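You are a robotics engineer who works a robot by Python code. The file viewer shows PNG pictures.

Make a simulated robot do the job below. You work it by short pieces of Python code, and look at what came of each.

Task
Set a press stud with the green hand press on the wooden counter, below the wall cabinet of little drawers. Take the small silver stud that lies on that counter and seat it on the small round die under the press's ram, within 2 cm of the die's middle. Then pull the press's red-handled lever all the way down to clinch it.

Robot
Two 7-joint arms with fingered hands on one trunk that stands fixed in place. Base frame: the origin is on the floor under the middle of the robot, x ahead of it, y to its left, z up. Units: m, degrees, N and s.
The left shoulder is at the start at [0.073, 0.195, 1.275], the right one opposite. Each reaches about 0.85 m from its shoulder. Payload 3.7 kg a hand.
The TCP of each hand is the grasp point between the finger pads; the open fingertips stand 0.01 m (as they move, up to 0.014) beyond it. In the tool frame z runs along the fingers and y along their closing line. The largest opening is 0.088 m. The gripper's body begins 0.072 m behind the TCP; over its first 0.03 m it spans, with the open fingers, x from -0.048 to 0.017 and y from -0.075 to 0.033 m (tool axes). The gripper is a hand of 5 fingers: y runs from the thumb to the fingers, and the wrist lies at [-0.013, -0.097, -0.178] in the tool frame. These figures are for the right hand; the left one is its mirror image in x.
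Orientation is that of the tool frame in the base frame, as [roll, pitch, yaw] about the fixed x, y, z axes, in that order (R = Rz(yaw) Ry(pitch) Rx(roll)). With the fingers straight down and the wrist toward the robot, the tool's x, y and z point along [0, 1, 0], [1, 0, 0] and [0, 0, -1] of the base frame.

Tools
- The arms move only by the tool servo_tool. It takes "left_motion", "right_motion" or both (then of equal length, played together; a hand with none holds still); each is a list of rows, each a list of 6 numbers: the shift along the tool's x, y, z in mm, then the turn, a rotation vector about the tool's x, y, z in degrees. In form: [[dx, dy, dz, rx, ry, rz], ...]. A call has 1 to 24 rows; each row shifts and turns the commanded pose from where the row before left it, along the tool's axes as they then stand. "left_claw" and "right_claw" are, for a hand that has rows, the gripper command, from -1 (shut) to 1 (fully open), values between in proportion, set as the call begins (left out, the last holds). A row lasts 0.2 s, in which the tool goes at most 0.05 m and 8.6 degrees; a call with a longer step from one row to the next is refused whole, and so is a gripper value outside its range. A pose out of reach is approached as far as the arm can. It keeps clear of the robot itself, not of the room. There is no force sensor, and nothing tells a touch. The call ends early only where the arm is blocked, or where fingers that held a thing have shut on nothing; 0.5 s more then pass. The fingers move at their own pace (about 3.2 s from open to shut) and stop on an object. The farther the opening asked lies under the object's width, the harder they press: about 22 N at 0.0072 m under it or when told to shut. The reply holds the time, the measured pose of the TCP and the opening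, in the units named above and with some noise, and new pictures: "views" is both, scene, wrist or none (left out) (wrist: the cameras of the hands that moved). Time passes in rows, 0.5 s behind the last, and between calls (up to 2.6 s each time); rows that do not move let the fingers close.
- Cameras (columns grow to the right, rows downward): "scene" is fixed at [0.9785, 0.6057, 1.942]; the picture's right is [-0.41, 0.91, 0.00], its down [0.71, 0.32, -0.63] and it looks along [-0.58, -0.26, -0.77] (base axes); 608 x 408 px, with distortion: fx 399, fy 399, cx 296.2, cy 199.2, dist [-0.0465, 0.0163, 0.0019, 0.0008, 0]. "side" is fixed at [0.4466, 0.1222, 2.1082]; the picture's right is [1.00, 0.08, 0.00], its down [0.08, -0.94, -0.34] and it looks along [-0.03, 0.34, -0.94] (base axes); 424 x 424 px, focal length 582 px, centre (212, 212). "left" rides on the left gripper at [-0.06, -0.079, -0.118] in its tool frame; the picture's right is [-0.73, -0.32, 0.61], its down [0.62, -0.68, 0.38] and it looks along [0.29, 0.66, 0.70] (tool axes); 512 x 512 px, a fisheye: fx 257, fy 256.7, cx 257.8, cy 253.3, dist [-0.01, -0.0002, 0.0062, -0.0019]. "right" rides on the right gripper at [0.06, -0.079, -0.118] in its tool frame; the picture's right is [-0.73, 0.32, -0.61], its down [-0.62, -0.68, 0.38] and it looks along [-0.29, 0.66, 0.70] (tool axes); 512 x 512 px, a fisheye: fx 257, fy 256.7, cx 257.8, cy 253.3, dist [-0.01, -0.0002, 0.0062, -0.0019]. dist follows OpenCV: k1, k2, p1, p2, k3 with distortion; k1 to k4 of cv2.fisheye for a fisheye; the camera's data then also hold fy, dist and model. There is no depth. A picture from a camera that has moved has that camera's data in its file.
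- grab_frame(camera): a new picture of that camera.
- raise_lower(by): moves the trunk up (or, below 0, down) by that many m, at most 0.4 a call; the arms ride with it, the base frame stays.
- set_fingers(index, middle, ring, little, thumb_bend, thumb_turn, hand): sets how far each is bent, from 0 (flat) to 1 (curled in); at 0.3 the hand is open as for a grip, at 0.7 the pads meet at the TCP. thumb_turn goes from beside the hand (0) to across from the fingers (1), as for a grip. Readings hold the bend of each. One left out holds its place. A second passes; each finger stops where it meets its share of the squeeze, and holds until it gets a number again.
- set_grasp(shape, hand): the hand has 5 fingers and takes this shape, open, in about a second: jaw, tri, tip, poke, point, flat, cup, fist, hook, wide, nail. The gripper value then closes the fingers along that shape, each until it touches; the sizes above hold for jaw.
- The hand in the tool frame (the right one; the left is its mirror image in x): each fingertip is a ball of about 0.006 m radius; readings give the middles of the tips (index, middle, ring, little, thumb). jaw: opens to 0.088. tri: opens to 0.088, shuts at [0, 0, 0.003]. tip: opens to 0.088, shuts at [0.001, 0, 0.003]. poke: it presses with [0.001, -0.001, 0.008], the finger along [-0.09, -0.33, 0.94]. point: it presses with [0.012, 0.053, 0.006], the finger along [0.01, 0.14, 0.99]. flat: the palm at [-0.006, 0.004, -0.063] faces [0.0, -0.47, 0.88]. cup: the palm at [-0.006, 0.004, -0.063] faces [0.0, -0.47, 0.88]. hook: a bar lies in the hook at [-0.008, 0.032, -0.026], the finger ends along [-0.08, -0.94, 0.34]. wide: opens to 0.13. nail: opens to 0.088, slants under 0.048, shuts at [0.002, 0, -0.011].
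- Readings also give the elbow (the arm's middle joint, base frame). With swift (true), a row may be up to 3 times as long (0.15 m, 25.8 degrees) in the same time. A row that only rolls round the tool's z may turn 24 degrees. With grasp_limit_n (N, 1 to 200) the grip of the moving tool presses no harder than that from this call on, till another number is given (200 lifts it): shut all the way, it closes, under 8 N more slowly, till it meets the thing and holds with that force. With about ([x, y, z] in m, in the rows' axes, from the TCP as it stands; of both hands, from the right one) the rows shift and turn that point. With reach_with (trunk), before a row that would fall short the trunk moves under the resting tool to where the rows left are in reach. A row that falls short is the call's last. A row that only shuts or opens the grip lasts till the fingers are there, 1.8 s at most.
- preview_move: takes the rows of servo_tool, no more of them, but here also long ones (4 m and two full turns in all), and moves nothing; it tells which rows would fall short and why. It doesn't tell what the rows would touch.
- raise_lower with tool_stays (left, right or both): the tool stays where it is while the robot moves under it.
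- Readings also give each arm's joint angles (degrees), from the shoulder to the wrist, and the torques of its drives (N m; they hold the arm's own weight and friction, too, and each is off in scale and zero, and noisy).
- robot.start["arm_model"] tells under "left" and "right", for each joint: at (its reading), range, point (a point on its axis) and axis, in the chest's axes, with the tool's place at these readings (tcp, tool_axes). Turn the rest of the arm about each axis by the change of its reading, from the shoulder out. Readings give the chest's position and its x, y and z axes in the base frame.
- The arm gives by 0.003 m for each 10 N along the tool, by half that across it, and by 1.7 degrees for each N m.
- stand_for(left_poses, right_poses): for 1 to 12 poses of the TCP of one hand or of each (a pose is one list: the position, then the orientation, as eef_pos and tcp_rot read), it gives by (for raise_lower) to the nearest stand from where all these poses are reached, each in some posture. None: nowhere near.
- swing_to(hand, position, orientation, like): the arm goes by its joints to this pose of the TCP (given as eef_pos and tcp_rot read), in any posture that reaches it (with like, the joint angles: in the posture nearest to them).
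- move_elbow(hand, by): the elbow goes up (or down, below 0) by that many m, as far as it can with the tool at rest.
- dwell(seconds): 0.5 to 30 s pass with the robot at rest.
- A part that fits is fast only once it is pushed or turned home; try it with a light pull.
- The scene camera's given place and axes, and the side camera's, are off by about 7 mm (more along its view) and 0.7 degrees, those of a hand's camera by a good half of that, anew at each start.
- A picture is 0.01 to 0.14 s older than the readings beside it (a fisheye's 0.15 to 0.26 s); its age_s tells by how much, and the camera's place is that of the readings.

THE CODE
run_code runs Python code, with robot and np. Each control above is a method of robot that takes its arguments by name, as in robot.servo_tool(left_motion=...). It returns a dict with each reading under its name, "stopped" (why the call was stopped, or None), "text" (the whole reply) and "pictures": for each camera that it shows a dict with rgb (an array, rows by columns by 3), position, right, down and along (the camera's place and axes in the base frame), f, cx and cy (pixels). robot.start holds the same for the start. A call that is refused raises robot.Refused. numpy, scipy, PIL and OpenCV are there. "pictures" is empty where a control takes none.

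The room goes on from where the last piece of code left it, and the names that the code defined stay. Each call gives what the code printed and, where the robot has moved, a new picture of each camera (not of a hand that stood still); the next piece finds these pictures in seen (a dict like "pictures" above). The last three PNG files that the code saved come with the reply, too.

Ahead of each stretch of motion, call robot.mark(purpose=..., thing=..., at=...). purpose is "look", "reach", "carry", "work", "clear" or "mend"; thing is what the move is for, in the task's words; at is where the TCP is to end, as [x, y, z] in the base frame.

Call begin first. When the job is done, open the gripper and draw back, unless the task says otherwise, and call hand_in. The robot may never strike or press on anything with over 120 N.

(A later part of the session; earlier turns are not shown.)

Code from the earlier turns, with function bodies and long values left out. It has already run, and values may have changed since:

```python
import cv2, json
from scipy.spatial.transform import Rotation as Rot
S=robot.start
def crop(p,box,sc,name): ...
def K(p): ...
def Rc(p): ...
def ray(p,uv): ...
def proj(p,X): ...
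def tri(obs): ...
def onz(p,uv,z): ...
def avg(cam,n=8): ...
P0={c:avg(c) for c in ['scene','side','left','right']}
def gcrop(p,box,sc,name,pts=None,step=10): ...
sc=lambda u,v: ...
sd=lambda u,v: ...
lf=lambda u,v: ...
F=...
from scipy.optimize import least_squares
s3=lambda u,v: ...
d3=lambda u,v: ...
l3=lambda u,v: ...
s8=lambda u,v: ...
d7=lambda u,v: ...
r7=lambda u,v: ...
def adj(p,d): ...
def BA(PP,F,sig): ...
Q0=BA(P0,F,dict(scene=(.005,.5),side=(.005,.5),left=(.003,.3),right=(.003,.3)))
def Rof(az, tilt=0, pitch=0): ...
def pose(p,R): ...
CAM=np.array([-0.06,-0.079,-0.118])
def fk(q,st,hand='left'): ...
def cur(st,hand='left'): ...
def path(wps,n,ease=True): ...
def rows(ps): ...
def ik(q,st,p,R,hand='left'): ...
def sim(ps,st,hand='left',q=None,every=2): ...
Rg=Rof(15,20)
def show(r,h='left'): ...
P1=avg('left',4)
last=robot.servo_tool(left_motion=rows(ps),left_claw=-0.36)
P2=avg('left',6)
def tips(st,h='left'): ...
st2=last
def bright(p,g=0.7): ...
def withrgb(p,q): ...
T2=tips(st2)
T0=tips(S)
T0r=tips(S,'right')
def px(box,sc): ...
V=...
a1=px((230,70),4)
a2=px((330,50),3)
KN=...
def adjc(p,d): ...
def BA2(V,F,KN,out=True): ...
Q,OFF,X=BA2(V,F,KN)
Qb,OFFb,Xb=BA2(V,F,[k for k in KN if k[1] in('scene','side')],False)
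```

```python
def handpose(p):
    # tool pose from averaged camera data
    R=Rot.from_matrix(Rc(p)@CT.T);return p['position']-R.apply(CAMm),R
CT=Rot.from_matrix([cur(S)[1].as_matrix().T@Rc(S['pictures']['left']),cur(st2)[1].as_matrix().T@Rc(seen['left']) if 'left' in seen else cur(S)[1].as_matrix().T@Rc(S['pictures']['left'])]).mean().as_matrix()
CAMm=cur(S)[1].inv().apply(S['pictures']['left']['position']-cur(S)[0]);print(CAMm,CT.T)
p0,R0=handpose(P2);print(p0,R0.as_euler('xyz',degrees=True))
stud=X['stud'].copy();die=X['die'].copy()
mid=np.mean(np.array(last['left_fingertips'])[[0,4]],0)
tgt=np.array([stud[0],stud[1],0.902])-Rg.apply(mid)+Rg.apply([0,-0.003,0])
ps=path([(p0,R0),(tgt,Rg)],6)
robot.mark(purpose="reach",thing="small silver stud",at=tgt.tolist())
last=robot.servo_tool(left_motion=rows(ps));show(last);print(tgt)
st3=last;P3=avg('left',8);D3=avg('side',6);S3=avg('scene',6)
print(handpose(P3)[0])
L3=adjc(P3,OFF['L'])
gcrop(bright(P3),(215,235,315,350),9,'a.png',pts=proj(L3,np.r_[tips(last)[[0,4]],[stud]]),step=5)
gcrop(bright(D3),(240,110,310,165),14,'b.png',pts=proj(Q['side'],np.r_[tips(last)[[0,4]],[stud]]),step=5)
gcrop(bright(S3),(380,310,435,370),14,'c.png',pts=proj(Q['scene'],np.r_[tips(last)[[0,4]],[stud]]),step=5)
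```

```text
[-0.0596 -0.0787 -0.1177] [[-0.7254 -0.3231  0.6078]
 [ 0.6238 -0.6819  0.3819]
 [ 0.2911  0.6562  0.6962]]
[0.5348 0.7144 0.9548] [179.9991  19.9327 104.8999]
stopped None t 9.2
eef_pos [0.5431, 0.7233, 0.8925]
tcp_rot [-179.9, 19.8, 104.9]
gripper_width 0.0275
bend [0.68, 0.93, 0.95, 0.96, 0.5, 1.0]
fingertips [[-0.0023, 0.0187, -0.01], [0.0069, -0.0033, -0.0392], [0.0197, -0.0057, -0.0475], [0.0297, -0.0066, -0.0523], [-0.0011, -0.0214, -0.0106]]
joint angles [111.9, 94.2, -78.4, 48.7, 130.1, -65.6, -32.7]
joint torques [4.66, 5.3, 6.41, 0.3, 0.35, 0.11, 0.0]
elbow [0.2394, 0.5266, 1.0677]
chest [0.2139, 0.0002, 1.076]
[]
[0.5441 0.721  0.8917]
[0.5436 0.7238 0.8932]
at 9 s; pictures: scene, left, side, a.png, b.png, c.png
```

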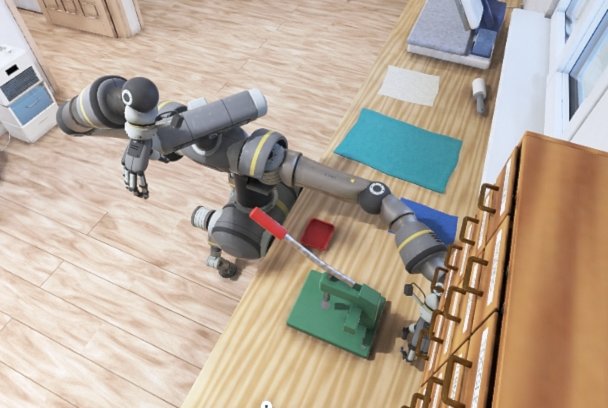

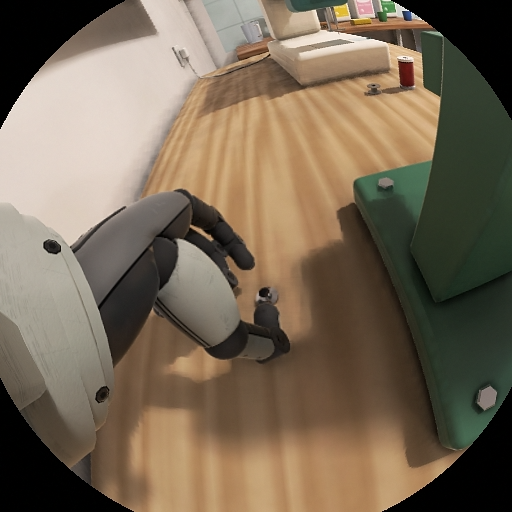

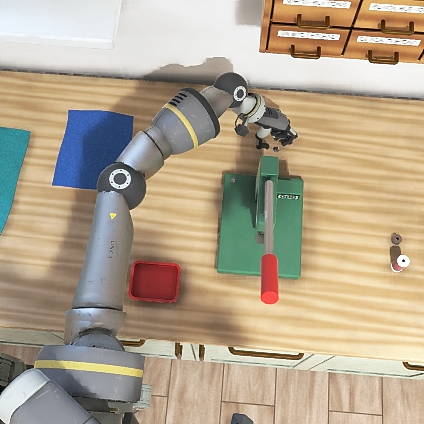

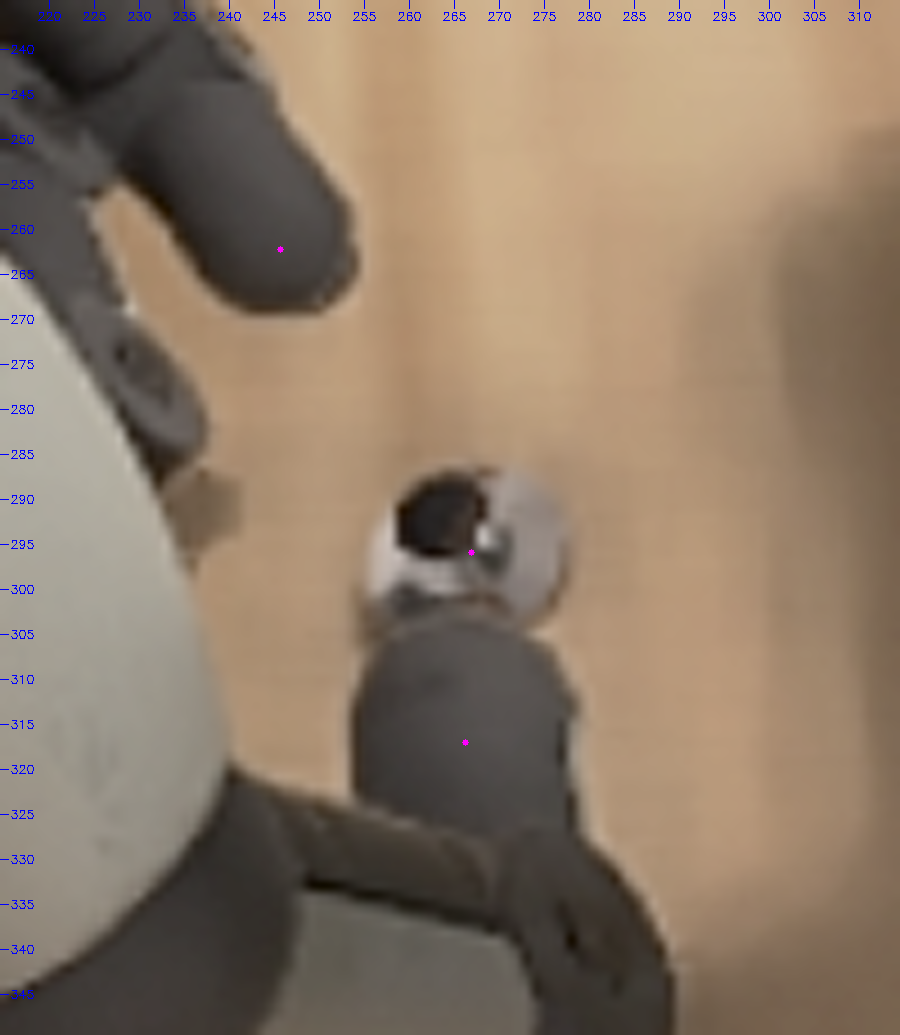

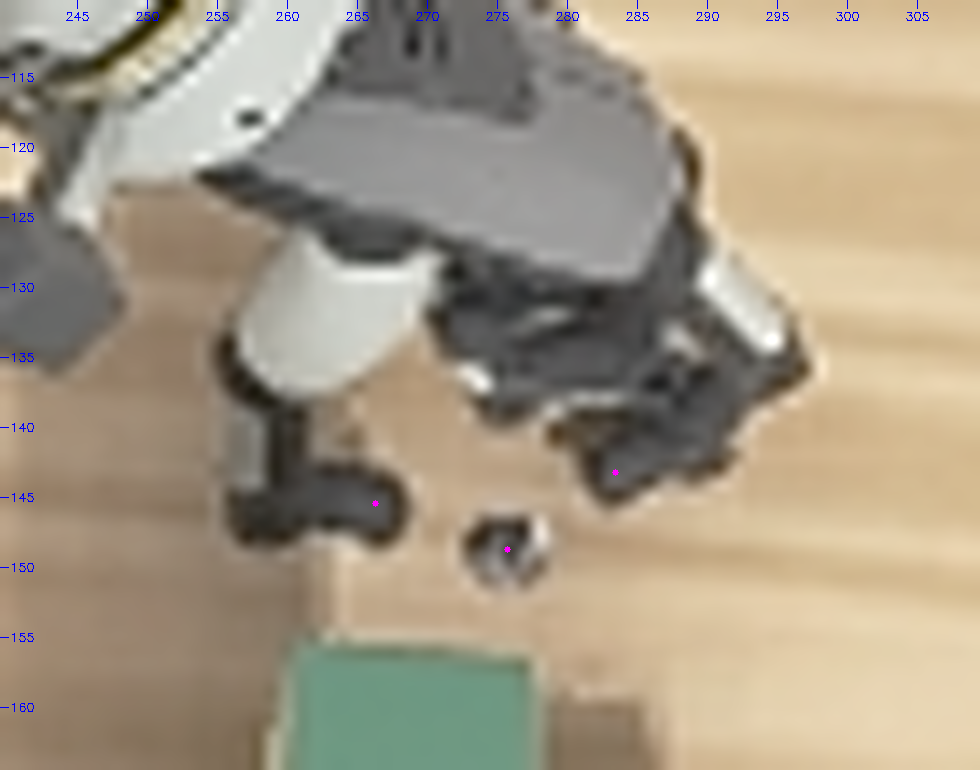

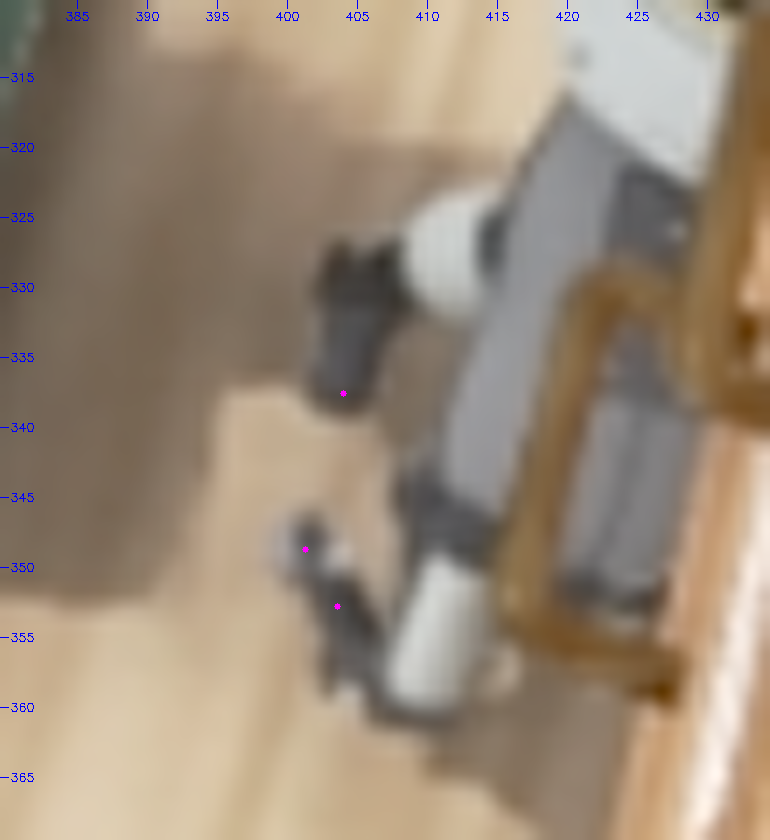

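```python
L2=adjc(P2,OFF['L'])
def ortho(p,x0,x1,y0,y1,z,res=0.0005):
    xs=np.arange(x0,x1,res);ys=np.arange(y1,y0,-res);G=np.stack(np.meshgrid(xs,ys),-1).reshape(-1,2)
    uv=proj(p,np.c_[G,np.full(len(G),z)]).reshape(len(ys),len(xs),2).astype(np.float32)
    return cv2.remap(p['rgb'],uv[...,0],uv[...,1],cv2.INTER_CUBIC)
def hp(a):
    a=np.log(a[...,2].astype(np.float32)+5)-np.log(a[...,0].astype(np.float32)+5)*0.5;return cv2.GaussianBlur(a,(0,0),1.5)-cv2.GaussianBlur(a,(0,0),10)
for box in [(0.60,0.75,0.66,0.74),(0.62,0.72,0.76,0.84)]:
    out=[]
    for z in np.arange(0.870,0.895,0.002):
        a=hp(ortho(L2,*box,z));b=hp(ortho(L3,*box,z));out.append((round(z,3),round(float(np.corrcoef(a.ravel(),b.ravel())[0,1]),3)))
    print(sorted(out,key=lambda t:-t[1])[:4])
print(tri([(L2,(276.5,320.3)),(L3,(266.5,296.3))]))
print(tri([(L2,(276.5,320.3)),(L3,(266.5,296.3)),(Q['side'],F['stud']['side']),(Q['scene'],F['stud']['scene'])]))
print(tips(last))
gcrop(bright(P3),(330,50,512,460),3,'b.png',step=20,pts=proj(L3,[X[k] for k in['bolt-','bolt+','spool','bobbin']]))
```

```text
[(np.float64(0.876), 0.989), (np.float64(0.874), 0.986), (np.float64(0.872), 0.981), (np.float64(0.878), 0.976)]
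[(np.float64(0.894), 0.11), (np.float64(0.892), 0.072), (np.float64(0.89), 0.037), (np.float64(0.888), 0.009)]
(array([0.5466, 0.7239, 0.8808]), [array([-0.3,  0.1]), array([ 0.4, -0.2])])
(array([0.5452, 0.7236, 0.8835]), [array([-0.6,  0.4]), array([-0.1, -0.2]), array([ 0.1, -0.1]), array([-0.3, -0.1])])
[[0.5609 0.7293 0.9027]
 [0.5349 0.7416 0.9271]
 [0.5288 0.7553 0.9305]
 [0.5251 0.7658 0.9317]
 [0.5218 0.7203 0.9029]]
at 9 s; pictures: b.png
```

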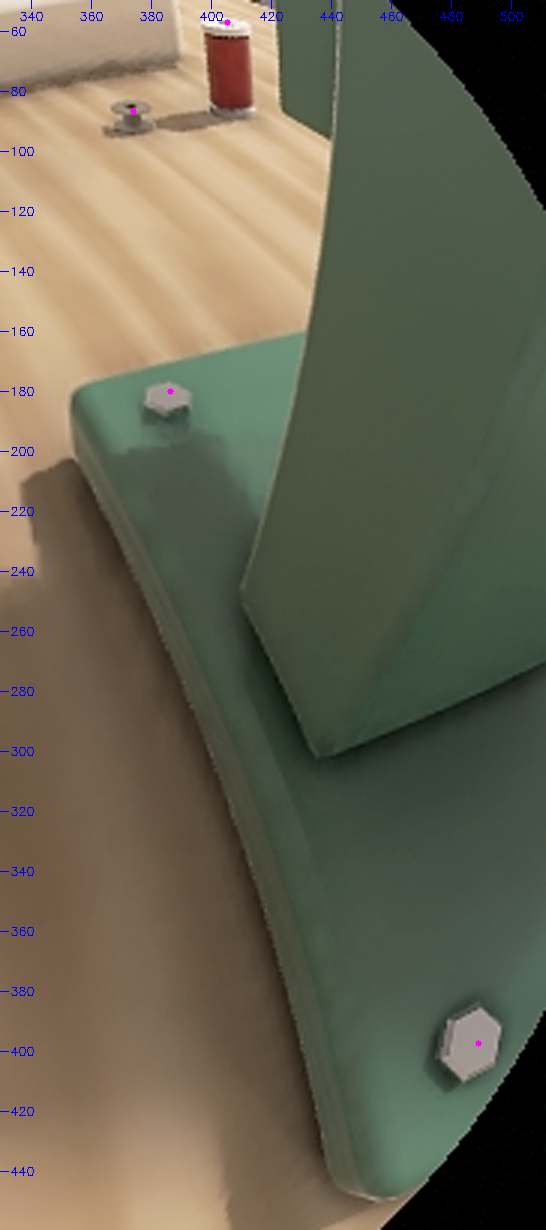

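```python
V['L3']=(P3,'L')
F['stud']['L3']=(266.5,296.3);F['bolt-']['L3']=a2(472,1043);F['bolt+']['L3']=a2(168,396);F['spool']['L3']=a2(226,26);F['bobbin']['L3']=a2(131,114)
p3,R3=handpose(P3);T3=p3+R3.apply(np.array(st3['left_fingertips']))
KN+=[(T3[0],'side',(283.5,143.2),.5),(T3[4],'side',(266.2,145.5),.5),(T3[4],'scene',(403.8,337.2),.5)]
Q,OFF,X=BA2(V,F,KN,False);print(X['stud'],X['die'],X['bolt-'],X['ram_bot'],OFF['L'])
stud=X['stud'].copy()
cmdp=np.array([0.5443,0.7236,0.8919])
want=np.array([stud[0],stud[1],0.886])
d=want-T3[[0,4]].mean(0);d[2]+=p3[2]-cmdp[2];print(d)
ps=path([(cmdp,Rg),(cmdp+d*[1,1,.6],Rg),(cmdp+d,Rg)],5)
robot.mark(purpose="reach",thing="small silver stud",at=(cmdp+d).tolist())
last=robot.servo_tool(left_motion=rows(ps));show(last);cmdp=cmdp+d;print(cmdp)
P4=avg('left',8);print(handpose(P4)[0]);print(tips(last))
gcrop(bright(P4),(205,235,315,370),8,'a.png',step=5)
gcrop(bright(avg('side',6)),(240,110,310,165),14,'b.png',step=5)
```

```text
[0.5455 0.7236 0.883 ] [0.5196 0.496  0.9053] [0.4503 0.6267 0.9082] [0.52   0.4962 0.946 ] [-0.      0.0056 -0.0022  0.0006  0.0042  0.0019]
[ 0.0037 -0.0017 -0.0162]
stopped None t 10.4
eef_pos [0.5467, 0.7225, 0.8765]
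tcp_rot [180.0, 19.8, 104.9]
gripper_width 0.0276
bend [0.68, 0.93, 0.95, 0.96, 0.5, 1.0]
fingertips [[-0.0023, 0.0187, -0.01], [0.0069, -0.0033, -0.0392], [0.0197, -0.0057, -0.0475], [0.0297, -0.0066, -0.0523], [-0.0011, -0.0214, -0.0106]]
joint angles [110.2, 93.5, -80.6, 48.4, 133.4, -63.1, -34.6]
joint torques [3.87, 5.12, 5.25, 0.3, 0.1, 0.1, 0.04]
elbow [0.2412, 0.5273, 1.0635]
chest [0.2137, 0.0001, 1.0761]
[]
[0.548  0.7219 0.8757]
[0.5466 0.7227 0.876 ]
[[0.5645 0.7285 0.8867]
 [0.5384 0.7408 0.911 ]
 [0.5323 0.7545 0.9145]
 [0.5286 0.7649 0.9156]
 [0.5254 0.7195 0.8868]]
at 10 s; pictures: scene, left, side, a.png, b.png
```

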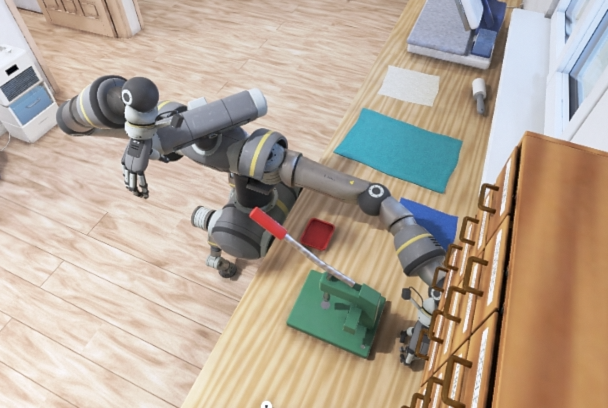

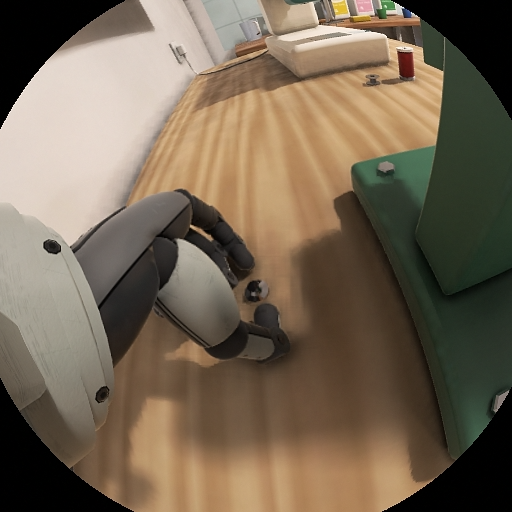

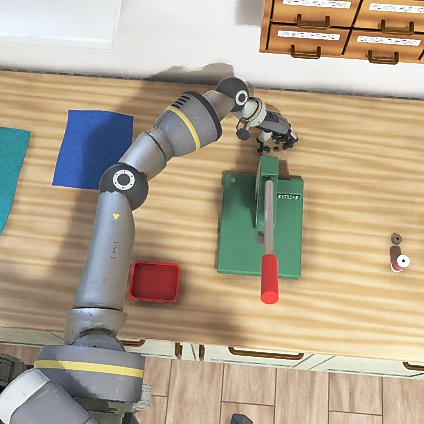

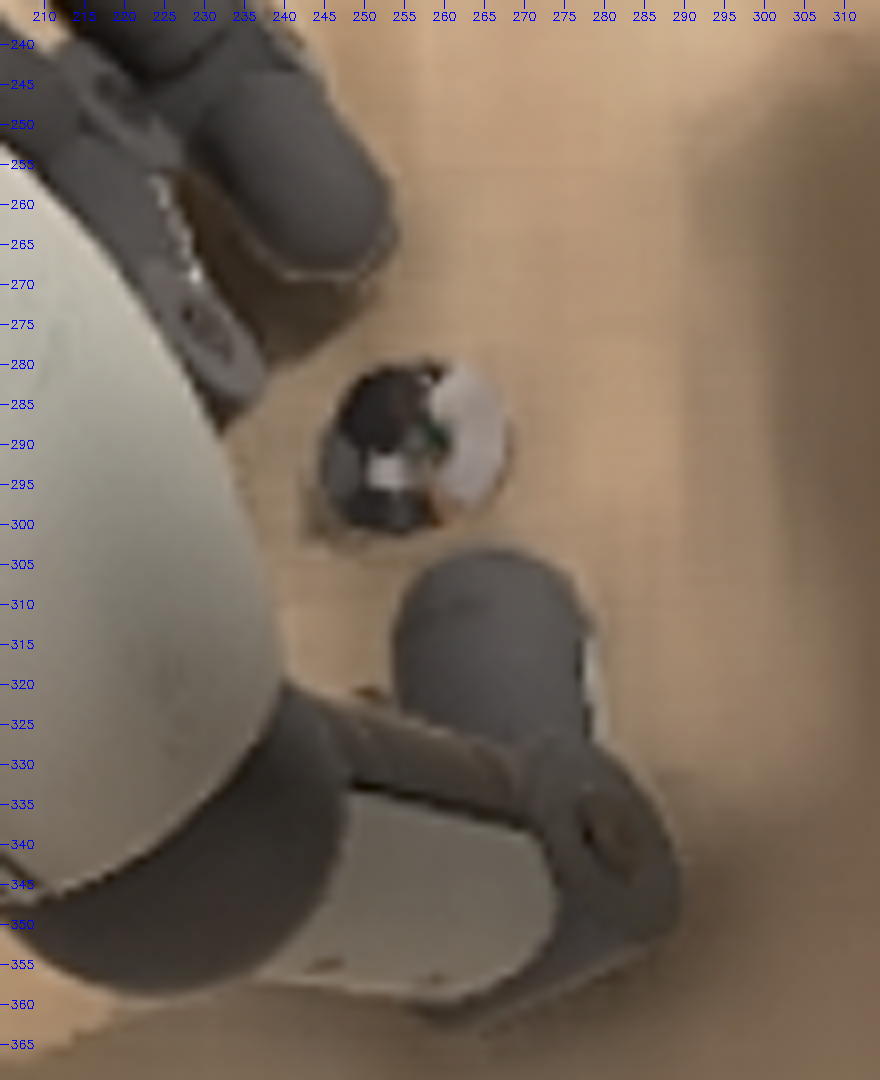

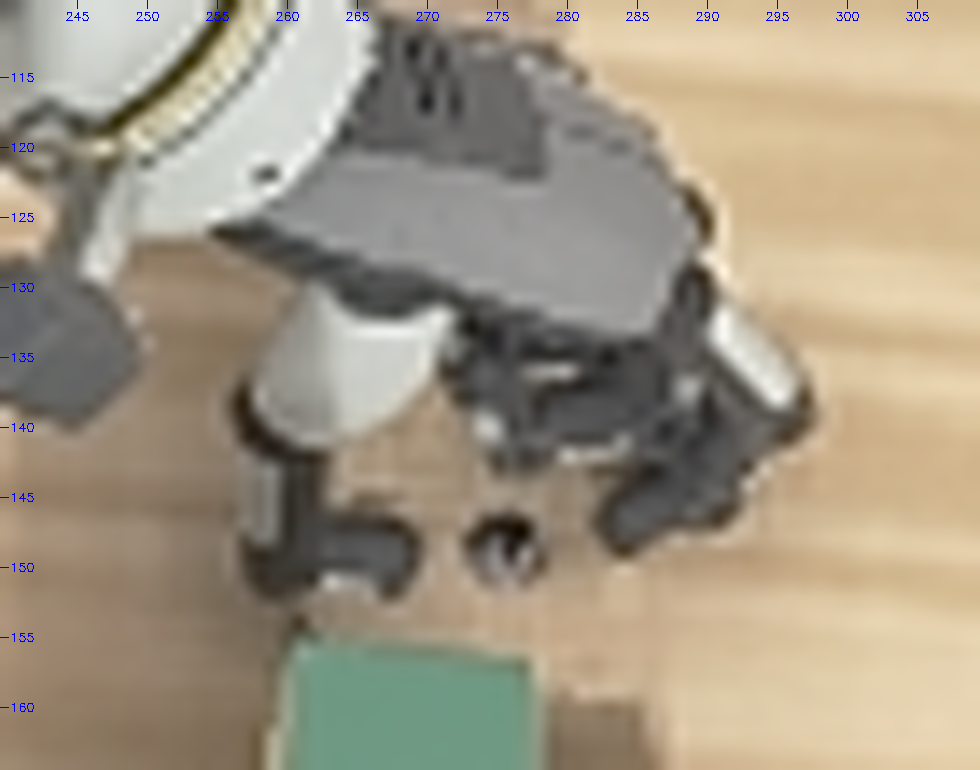

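```python
L4=adjc(P4,OFF['L']);p4,R4=handpose(P4)
s4=onz(L4,(256.5,290.5),0.8815);print(s4,R4.inv().apply(s4-p4))
d=np.array([0,0,-0.001])
robot.mark(purpose="reach",thing="small silver stud",at=(cmdp+d).tolist())
last=robot.servo_tool(left_motion=rows([(cmdp,Rg),(cmdp+d,Rg)])+[[0]*6]*7,left_claw=-1,grasp_limit_n=5);show(last);cmdp=cmdp+d
P5=avg('left',8);print(handpose(P5)[0]);print(tips(last))
gcrop(bright(P5),(205,235,315,370),8,'a.png',step=5)
gcrop(bright(avg('side',6)),(240,110,310,165),14,'b.png',step=5)
```

```text
[0.5448 0.7242 0.8815] [-0.0001 -0.0014 -0.0059]
stopped None t 13.5
eef_pos [0.5478, 0.7205, 0.8754]
tcp_rot [-179.9, 19.8, 104.9]
gripper_width 0.0
bend [0.76, 0.97, 0.99, 1.0, 0.51, 1.0]
fingertips [[-0.0036, 0.0016, -0.0109], [0.0073, -0.0032, -0.0451], [0.0214, -0.0044, -0.0505], [0.0312, -0.0073, -0.0557], [-0.0021, -0.0082, -0.0114]]
joint angles [110.1, 93.7, -80.8, 48.9, 133.6, -62.8, -34.4]
joint torques [4.22, 5.31, 5.69, 0.34, 0.31, 0.12, 0.0]
elbow [0.2402, 0.5285, 1.066]
chest [0.2137, 0.0001, 1.0761]
[]
[0.5456 0.7212 0.875 ]
[[0.5493 0.7212 0.8869]
 [0.5391 0.7411 0.9154]
 [0.5341 0.7554 0.9157]
 [0.5284 0.7653 0.9173]
 [0.5394 0.7202 0.8869]]
at 14 s; pictures: scene, left, side, a.png, b.png
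```

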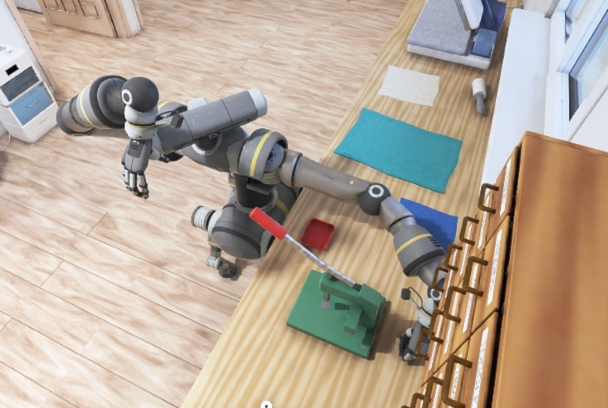

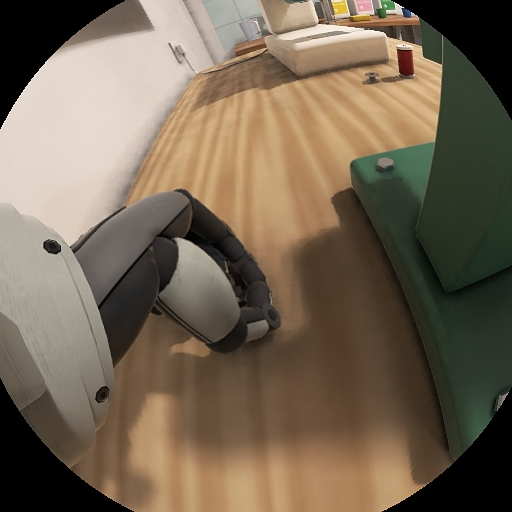

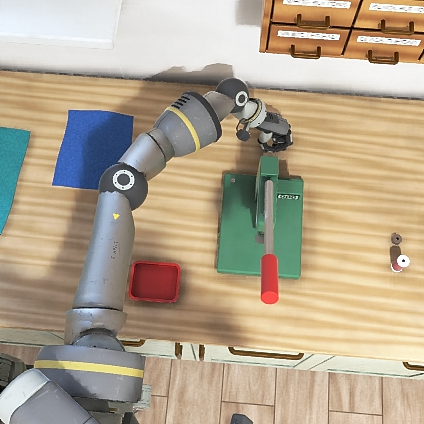

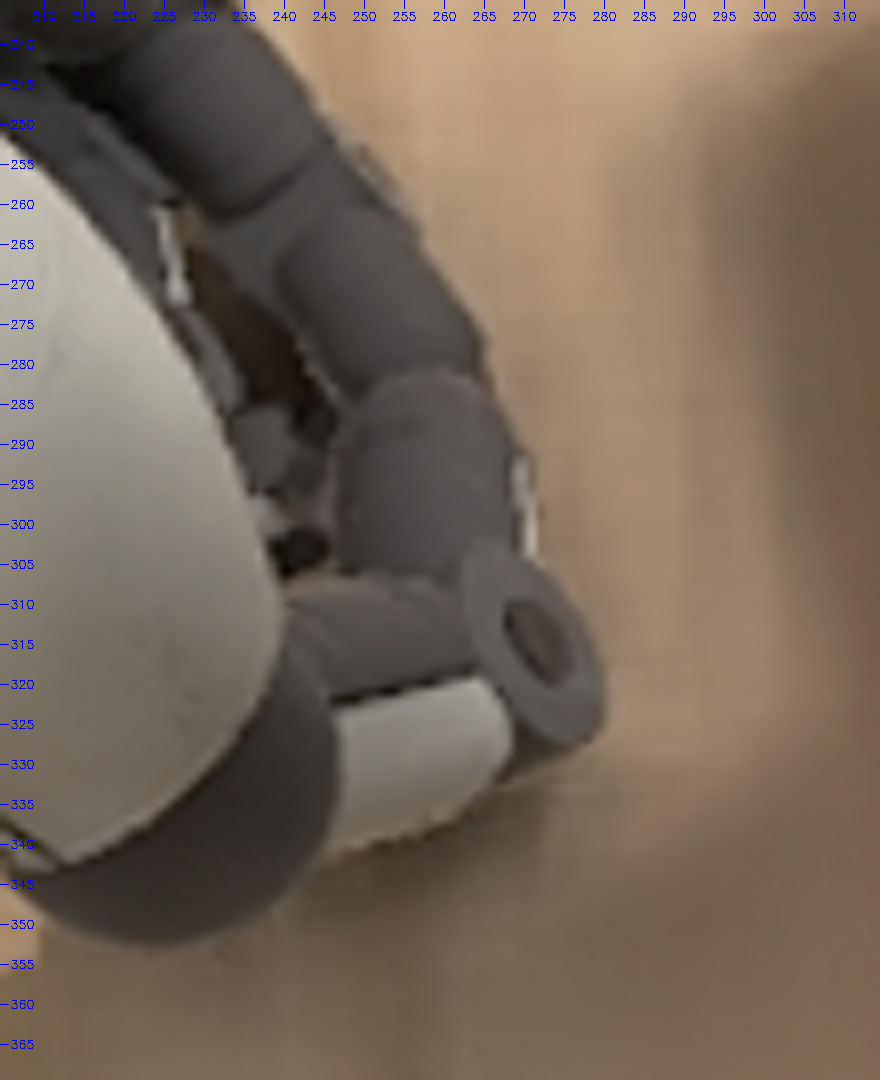

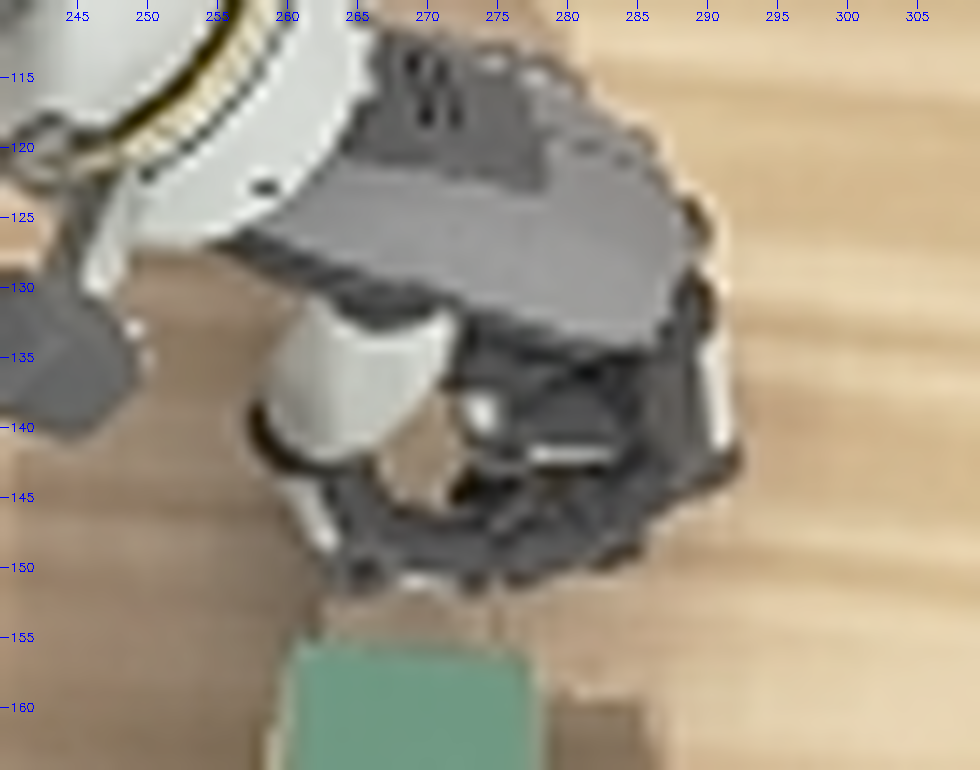

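```python
L5=adjc(P5,OFF['L']);p5,R5=handpose(P5)
s5=onz(L5,(241.5,296),0.8815);print(s5,R5.inv().apply(s5-p5))
NP=np.array([-0.003,-0.002,-0.006])
d=s5-(p5+R5.apply(NP));d[2]=0;print(d)
up=np.array([0,0,0.002])
robot.mark(purpose="mend",thing="small silver stud",at=(cmdp+d).tolist())
rw=rows(path([(cmdp,Rg),(cmdp+up,Rg)],7))+rows(path([(cmdp+up,Rg),(cmdp+d+up*.5,Rg)],3))
last=robot.servo_tool(left_motion=rw,left_claw=-0.36);show(last);cmdp=cmdp+d+up*.5;print(cmdp)
P6=avg('left',8);print(handpose(P6)[0]);print(tips(last))
gcrop(bright(P6),(205,235,315,370),8,'a.png',step=5)
gcrop(bright(avg('side',6)),(240,110,310,165),14,'b.png',step=5)
```

```text
[0.5419 0.7318 0.8815] [ 0.0083 -0.0008 -0.01  ]
[-0.0019  0.0119  0.    ]
stopped None t 16.5
eef_pos [0.5471, 0.7333, 0.8761]
tcp_rot [180.0, 19.9, 104.9]
gripper_width 0.0274
bend [0.68, 0.93, 0.95, 0.96, 0.5, 1.0]
fingertips [[-0.001, 0.0204, -0.0098], [0.0071, -0.0028, -0.0402], [0.0203, -0.0066, -0.0472], [0.0309, -0.0075, -0.052], [-0.0004, -0.0209, -0.0105]]
joint angles [110.4, 91.1, -79.6, 42.6, 133.4, -65.8, -36.9]
joint torques [5.24, 5.59, 5.49, -0.35, 0.22, 0.1, -0.01]
elbow [0.256, 0.5256, 1.0635]
chest [0.2139, 0.0002, 1.076]
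[]
[0.546  0.7338 0.8757]
[0.5458 0.7331 0.876 ]
[[0.5662 0.7409 0.8857]
 [0.5392 0.7523 0.9115]
 [0.5317 0.7656 0.9136]
 [0.5278 0.7766 0.9145]
 [0.5261 0.731  0.8861]]
at 16 s; pictures: scene, left, side, a.png, b.png
```

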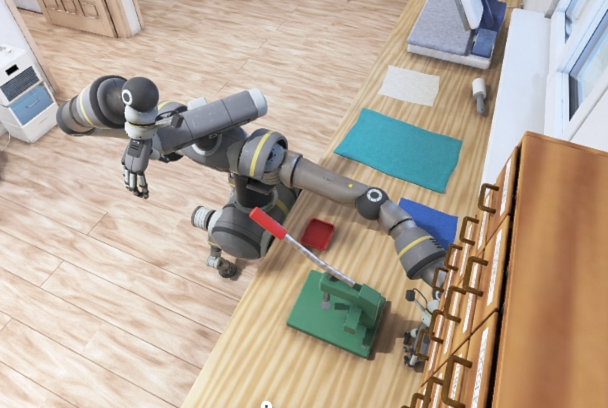

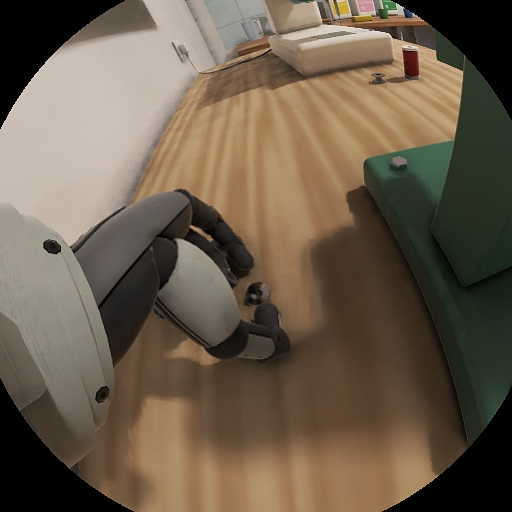

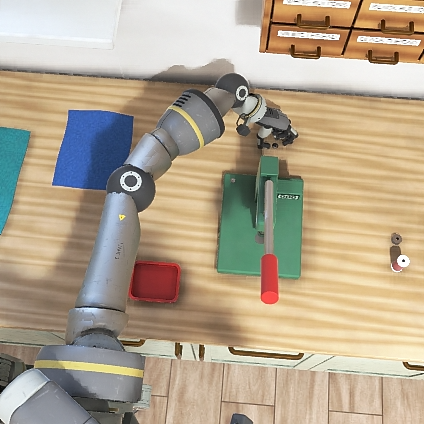

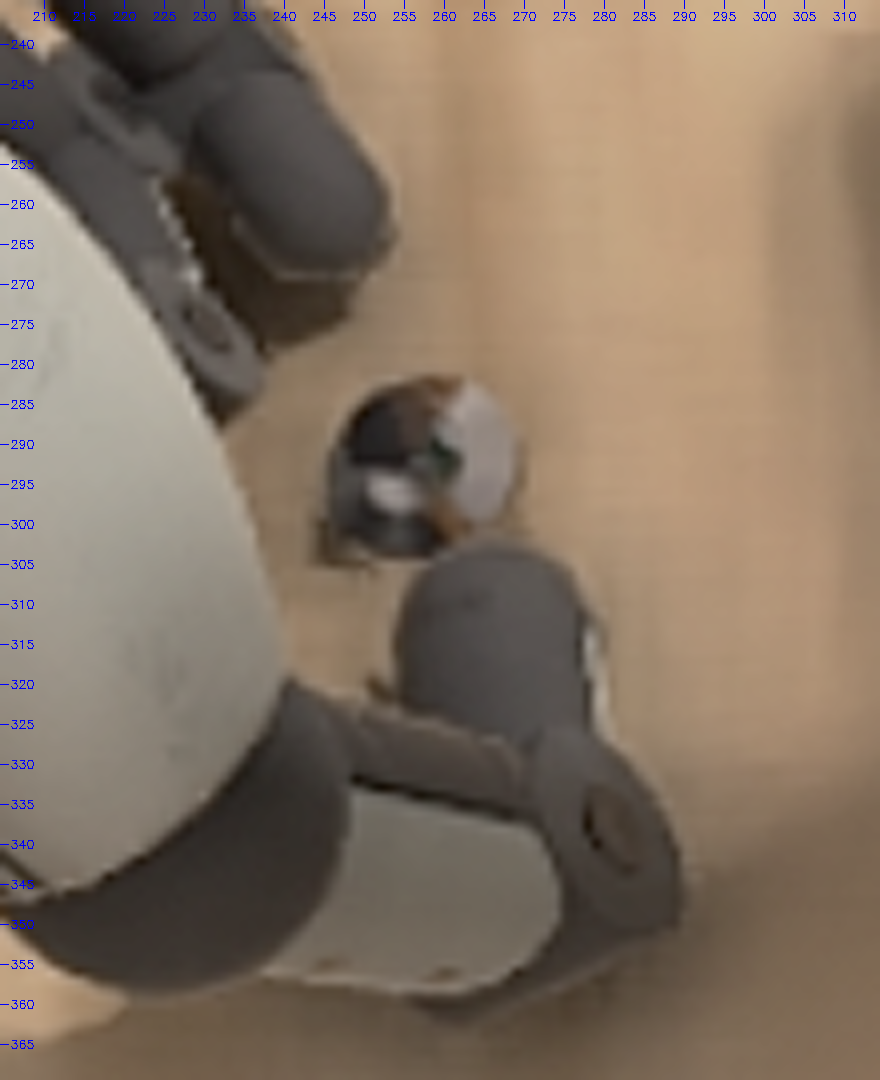

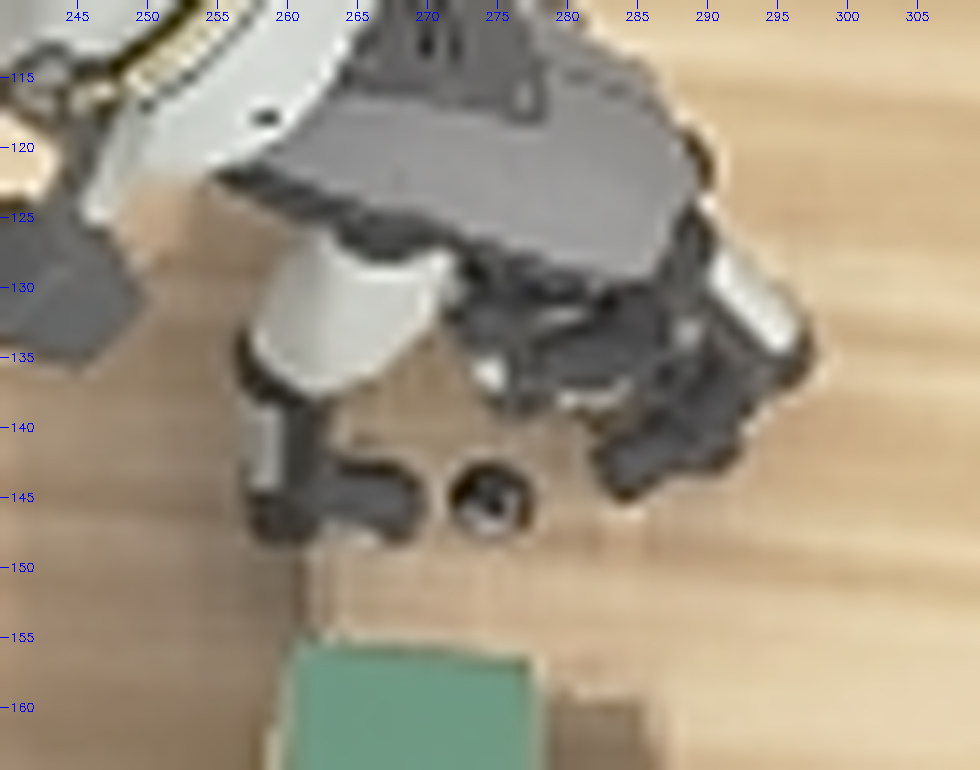

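```python
L6=adjc(P6,OFF['L']);p6,R6=handpose(P6)
s6=onz(L6,(257.7,292.8),0.8815);print(s6,R6.inv().apply(s6-p6), onz(Q['side'],(274.5,145.1),0.882),onz(Q['side'],F['stud']['side'],0.882))
d=np.array([-0.001,-0.0002,-0.0028])
robot.mark(purpose="mend",thing="small silver stud",at=(cmdp+d).tolist())
last=robot.servo_tool(left_motion=rows(path([(cmdp,Rg),(cmdp+d,Rg)],2)));show(last);cmdp=cmdp+d;print(cmdp)
P7=avg('left',8);print(handpose(P7)[0],handpose(P7)[1].as_euler('xyz',degrees=True));print(tips(last))
gcrop(bright(P7),(205,235,315,370),8,'a.png',step=5)
gcrop(bright(avg('side',6)),(240,110,310,165),14,'b.png',step=5)
```

```text
[0.5423 0.7341 0.8815] [-0.0001 -0.0031 -0.0058] [0.5424 0.7335 0.882 ] [0.5455 0.7246 0.882 ]
stopped None t 17.0
eef_pos [0.5452, 0.7331, 0.876]
tcp_rot [179.9, 19.9, 105.0]
gripper_width 0.0281
bend [0.68, 0.93, 0.95, 0.96, 0.5, 1.0]
fingertips [[-0.0015, 0.0195, -0.0126], [0.0071, -0.0028, -0.0402], [0.0203, -0.0066, -0.0472], [0.0309, -0.0075, -0.052], [-0.002, -0.0204, -0.0122]]
joint angles [110.1, 91.2, -79.9, 42.8, 134.0, -65.5, -37.2]
joint torques [2.74, 5.59, 3.46, 0.0, -0.26, -0.07, -0.08]
elbow [0.2512, 0.5272, 1.0639]
chest [0.2135, -0.0002, 1.0762]
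[]
[0.545  0.7336 0.8729]
[0.5448 0.7324 0.8767] [179.8955  19.942  104.8373]
[[0.5633 0.7409 0.8884]
 [0.5372 0.752  0.9114]
 [0.5296 0.7653 0.9135]
 [0.5258 0.7763 0.9144]
 [0.5249 0.73   0.8881]]
at 17 s; pictures: scene, side, a.png, b.png
```

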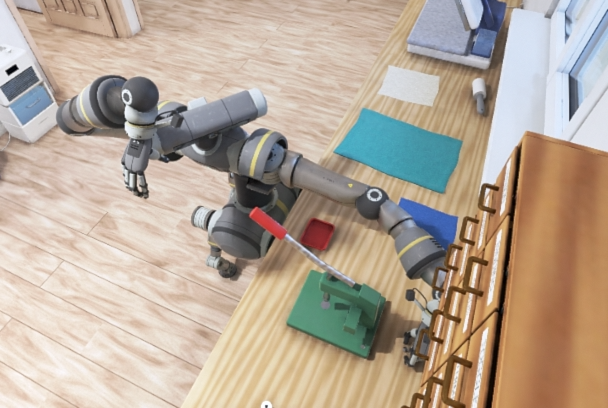

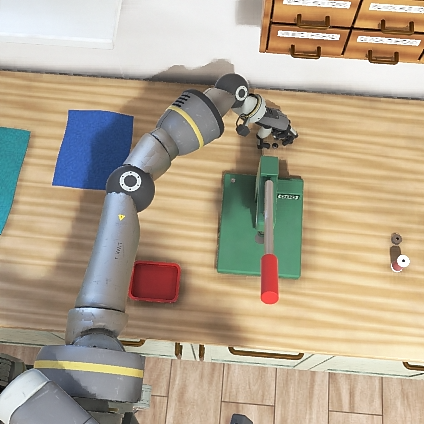

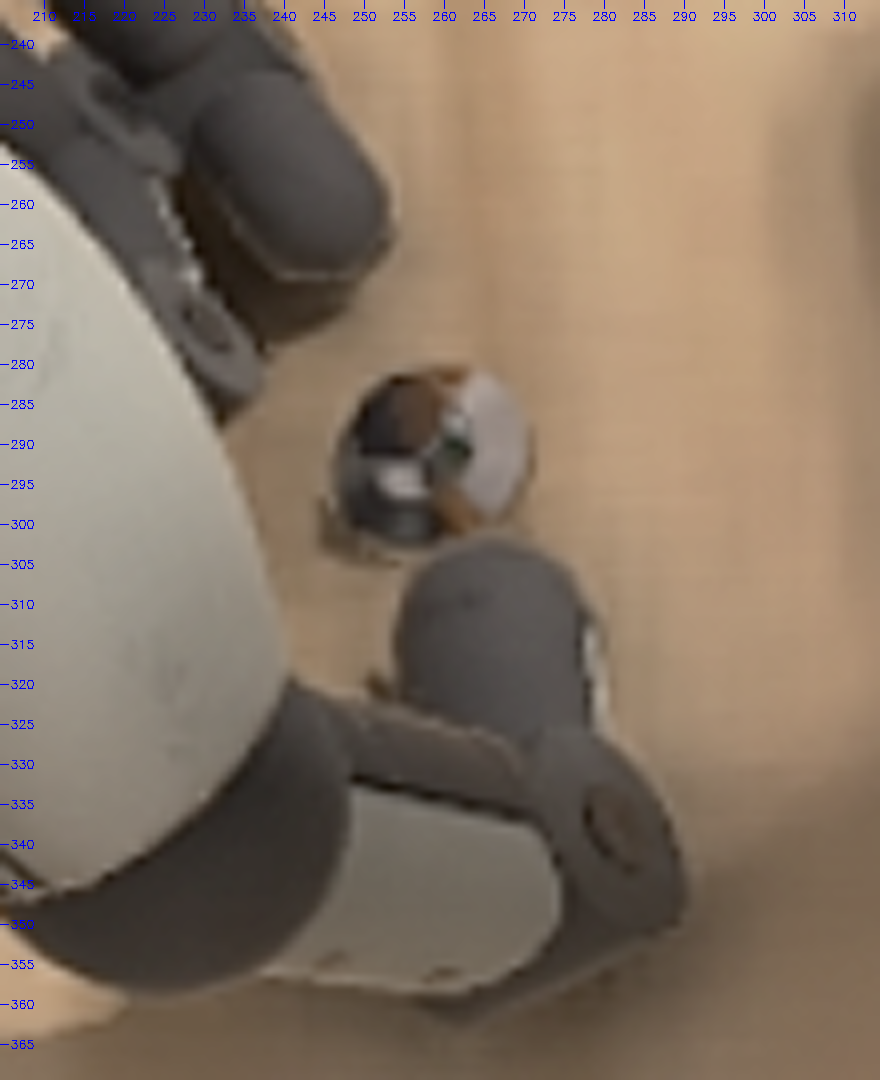

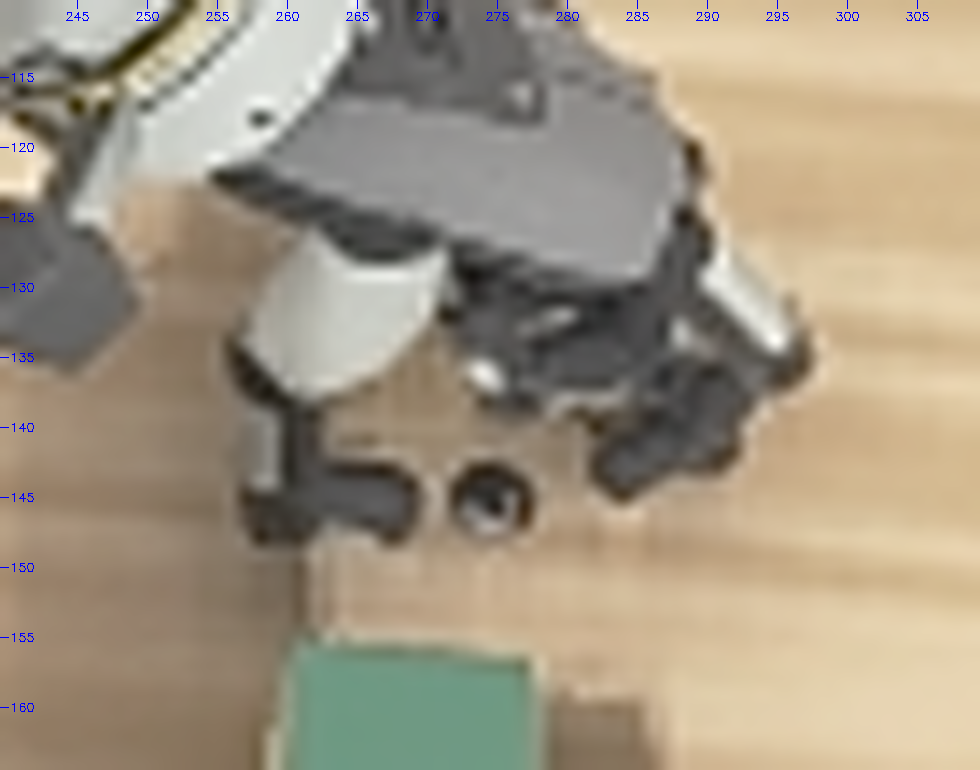

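```python
stud=np.array([0.5423,0.7337,0.882])
Rv=Rof(5,0)
NP=np.array([-0.0022,-0.002,-0.0105])
c0=cmdp+Rg.apply(NP)
c1=np.array([stud[0],stud[1],0.8905]);c2=np.array([stud[0],stud[1],0.888])
pp=[(c0,Rg)]+path([(c1,Rg),(c1,Rv)],6)+[(c2,Rv)]
ps=[(c-R.apply(NP),R) for c,R in pp]
sim(ps,last)
pv=robot.preview_move(left_motion=rows(ps))['text'];print(pv)
if pv.startswith('every row'):
    robot.mark(purpose="mend",thing="small silver stud",at=ps[-1][0].tolist())
    last=robot.servo_tool(left_motion=rows(ps));show(last);cmdp=ps[-1][0];print(cmdp)
    P8=avg('left',8);p8,R8=handpose(P8);print(p8,R8.as_euler('xyz',degrees=True));print(tips(last))
    L8=adjc(P8,OFF['L'])
    gcrop(bright(P8),(205,235,315,370),8,'a.png',step=5,pts=proj(L8,[stud]))
    gcrop(bright(avg('side',6)),(240,110,310,165),14,'b.png',step=5)
    gcrop(bright(avg('scene',6)),(380,310,435,370),14,'c.png',step=5)
```

```text
0 [0.545 0.734 0.873] [110.  91. -80.  42. 135. -65. -38.] 0.0001 elb [0.254 0.528 1.061] wr [0.433 0.779 1.036] cam [0.473 0.698 1.004]
2 [0.545 0.733 0.88 ] [111.  92. -79.  45. 131. -65. -37.] 0.0001 elb [0.248 0.528 1.064] wr [0.434 0.774 1.045] cam [0.473 0.694 1.01 ]
4 [0.544 0.734 0.88 ] [111.  94. -78.  51. 125. -61. -39.] 0.0 elb [0.236 0.529 1.068] wr [0.44  0.76  1.052] cam [0.472 0.683 1.006]
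6 [0.544 0.736 0.88 ] [110.  96. -78.  57. 119. -58. -40.] 0.0 elb [0.225 0.529 1.072] wr [0.445 0.745 1.057] cam [0.471 0.672 1.   ]
8 [0.544 0.736 0.878] [110.  97. -78.  59. 118. -56. -41.] 0.0001 elb [0.222 0.529 1.073] wr [0.446 0.74  1.055] cam [0.471 0.669 0.996]
every row is in reach
left fingertips at the last pose, as now bent (base frame): [[0.564, 0.737, 0.889], [0.54, 0.743, 0.918], [0.536, 0.757, 0.925], [0.534, 0.767, 0.93], [0.524, 0.733, 0.89]]
stopped None t 19.0
eef_pos [0.5438, 0.7362, 0.878]
tcp_rot [-179.8, 0.0, 95.1]
gripper_width 0.0285
bend [0.68, 0.93, 0.95, 0.96, 0.5, 1.0]
fingertips [[-0.0005, 0.0202, -0.0102], [0.0071, -0.0028, -0.0402], [0.0203, -0.0066, -0.0472], [0.0309, -0.0075, -0.052], [-0.0011, -0.0211, -0.0121]]
joint angles [108.9, 96.9, -76.7, 59.1, 117.6, -56.2, -40.4]
joint torques [3.88, 6.95, 6.57, 0.02, 0.3, 0.3, 0.0]
elbow [0.2209, 0.5315, 1.0735]
chest [0.214, 0.0003, 1.076]
[]
[0.5441 0.7361 0.8775]
[0.5443 0.7366 0.878 ] [-179.7879   -0.0294   95.0307]
[[0.564  0.7375 0.8881]
 [0.5405 0.743  0.9182]
 [0.5356 0.7558 0.9252]
 [0.5338 0.7663 0.93  ]
 [0.5229 0.7332 0.8902]]
at 19 s; pictures: scene, left, side, a.png, b.png, c.png
```

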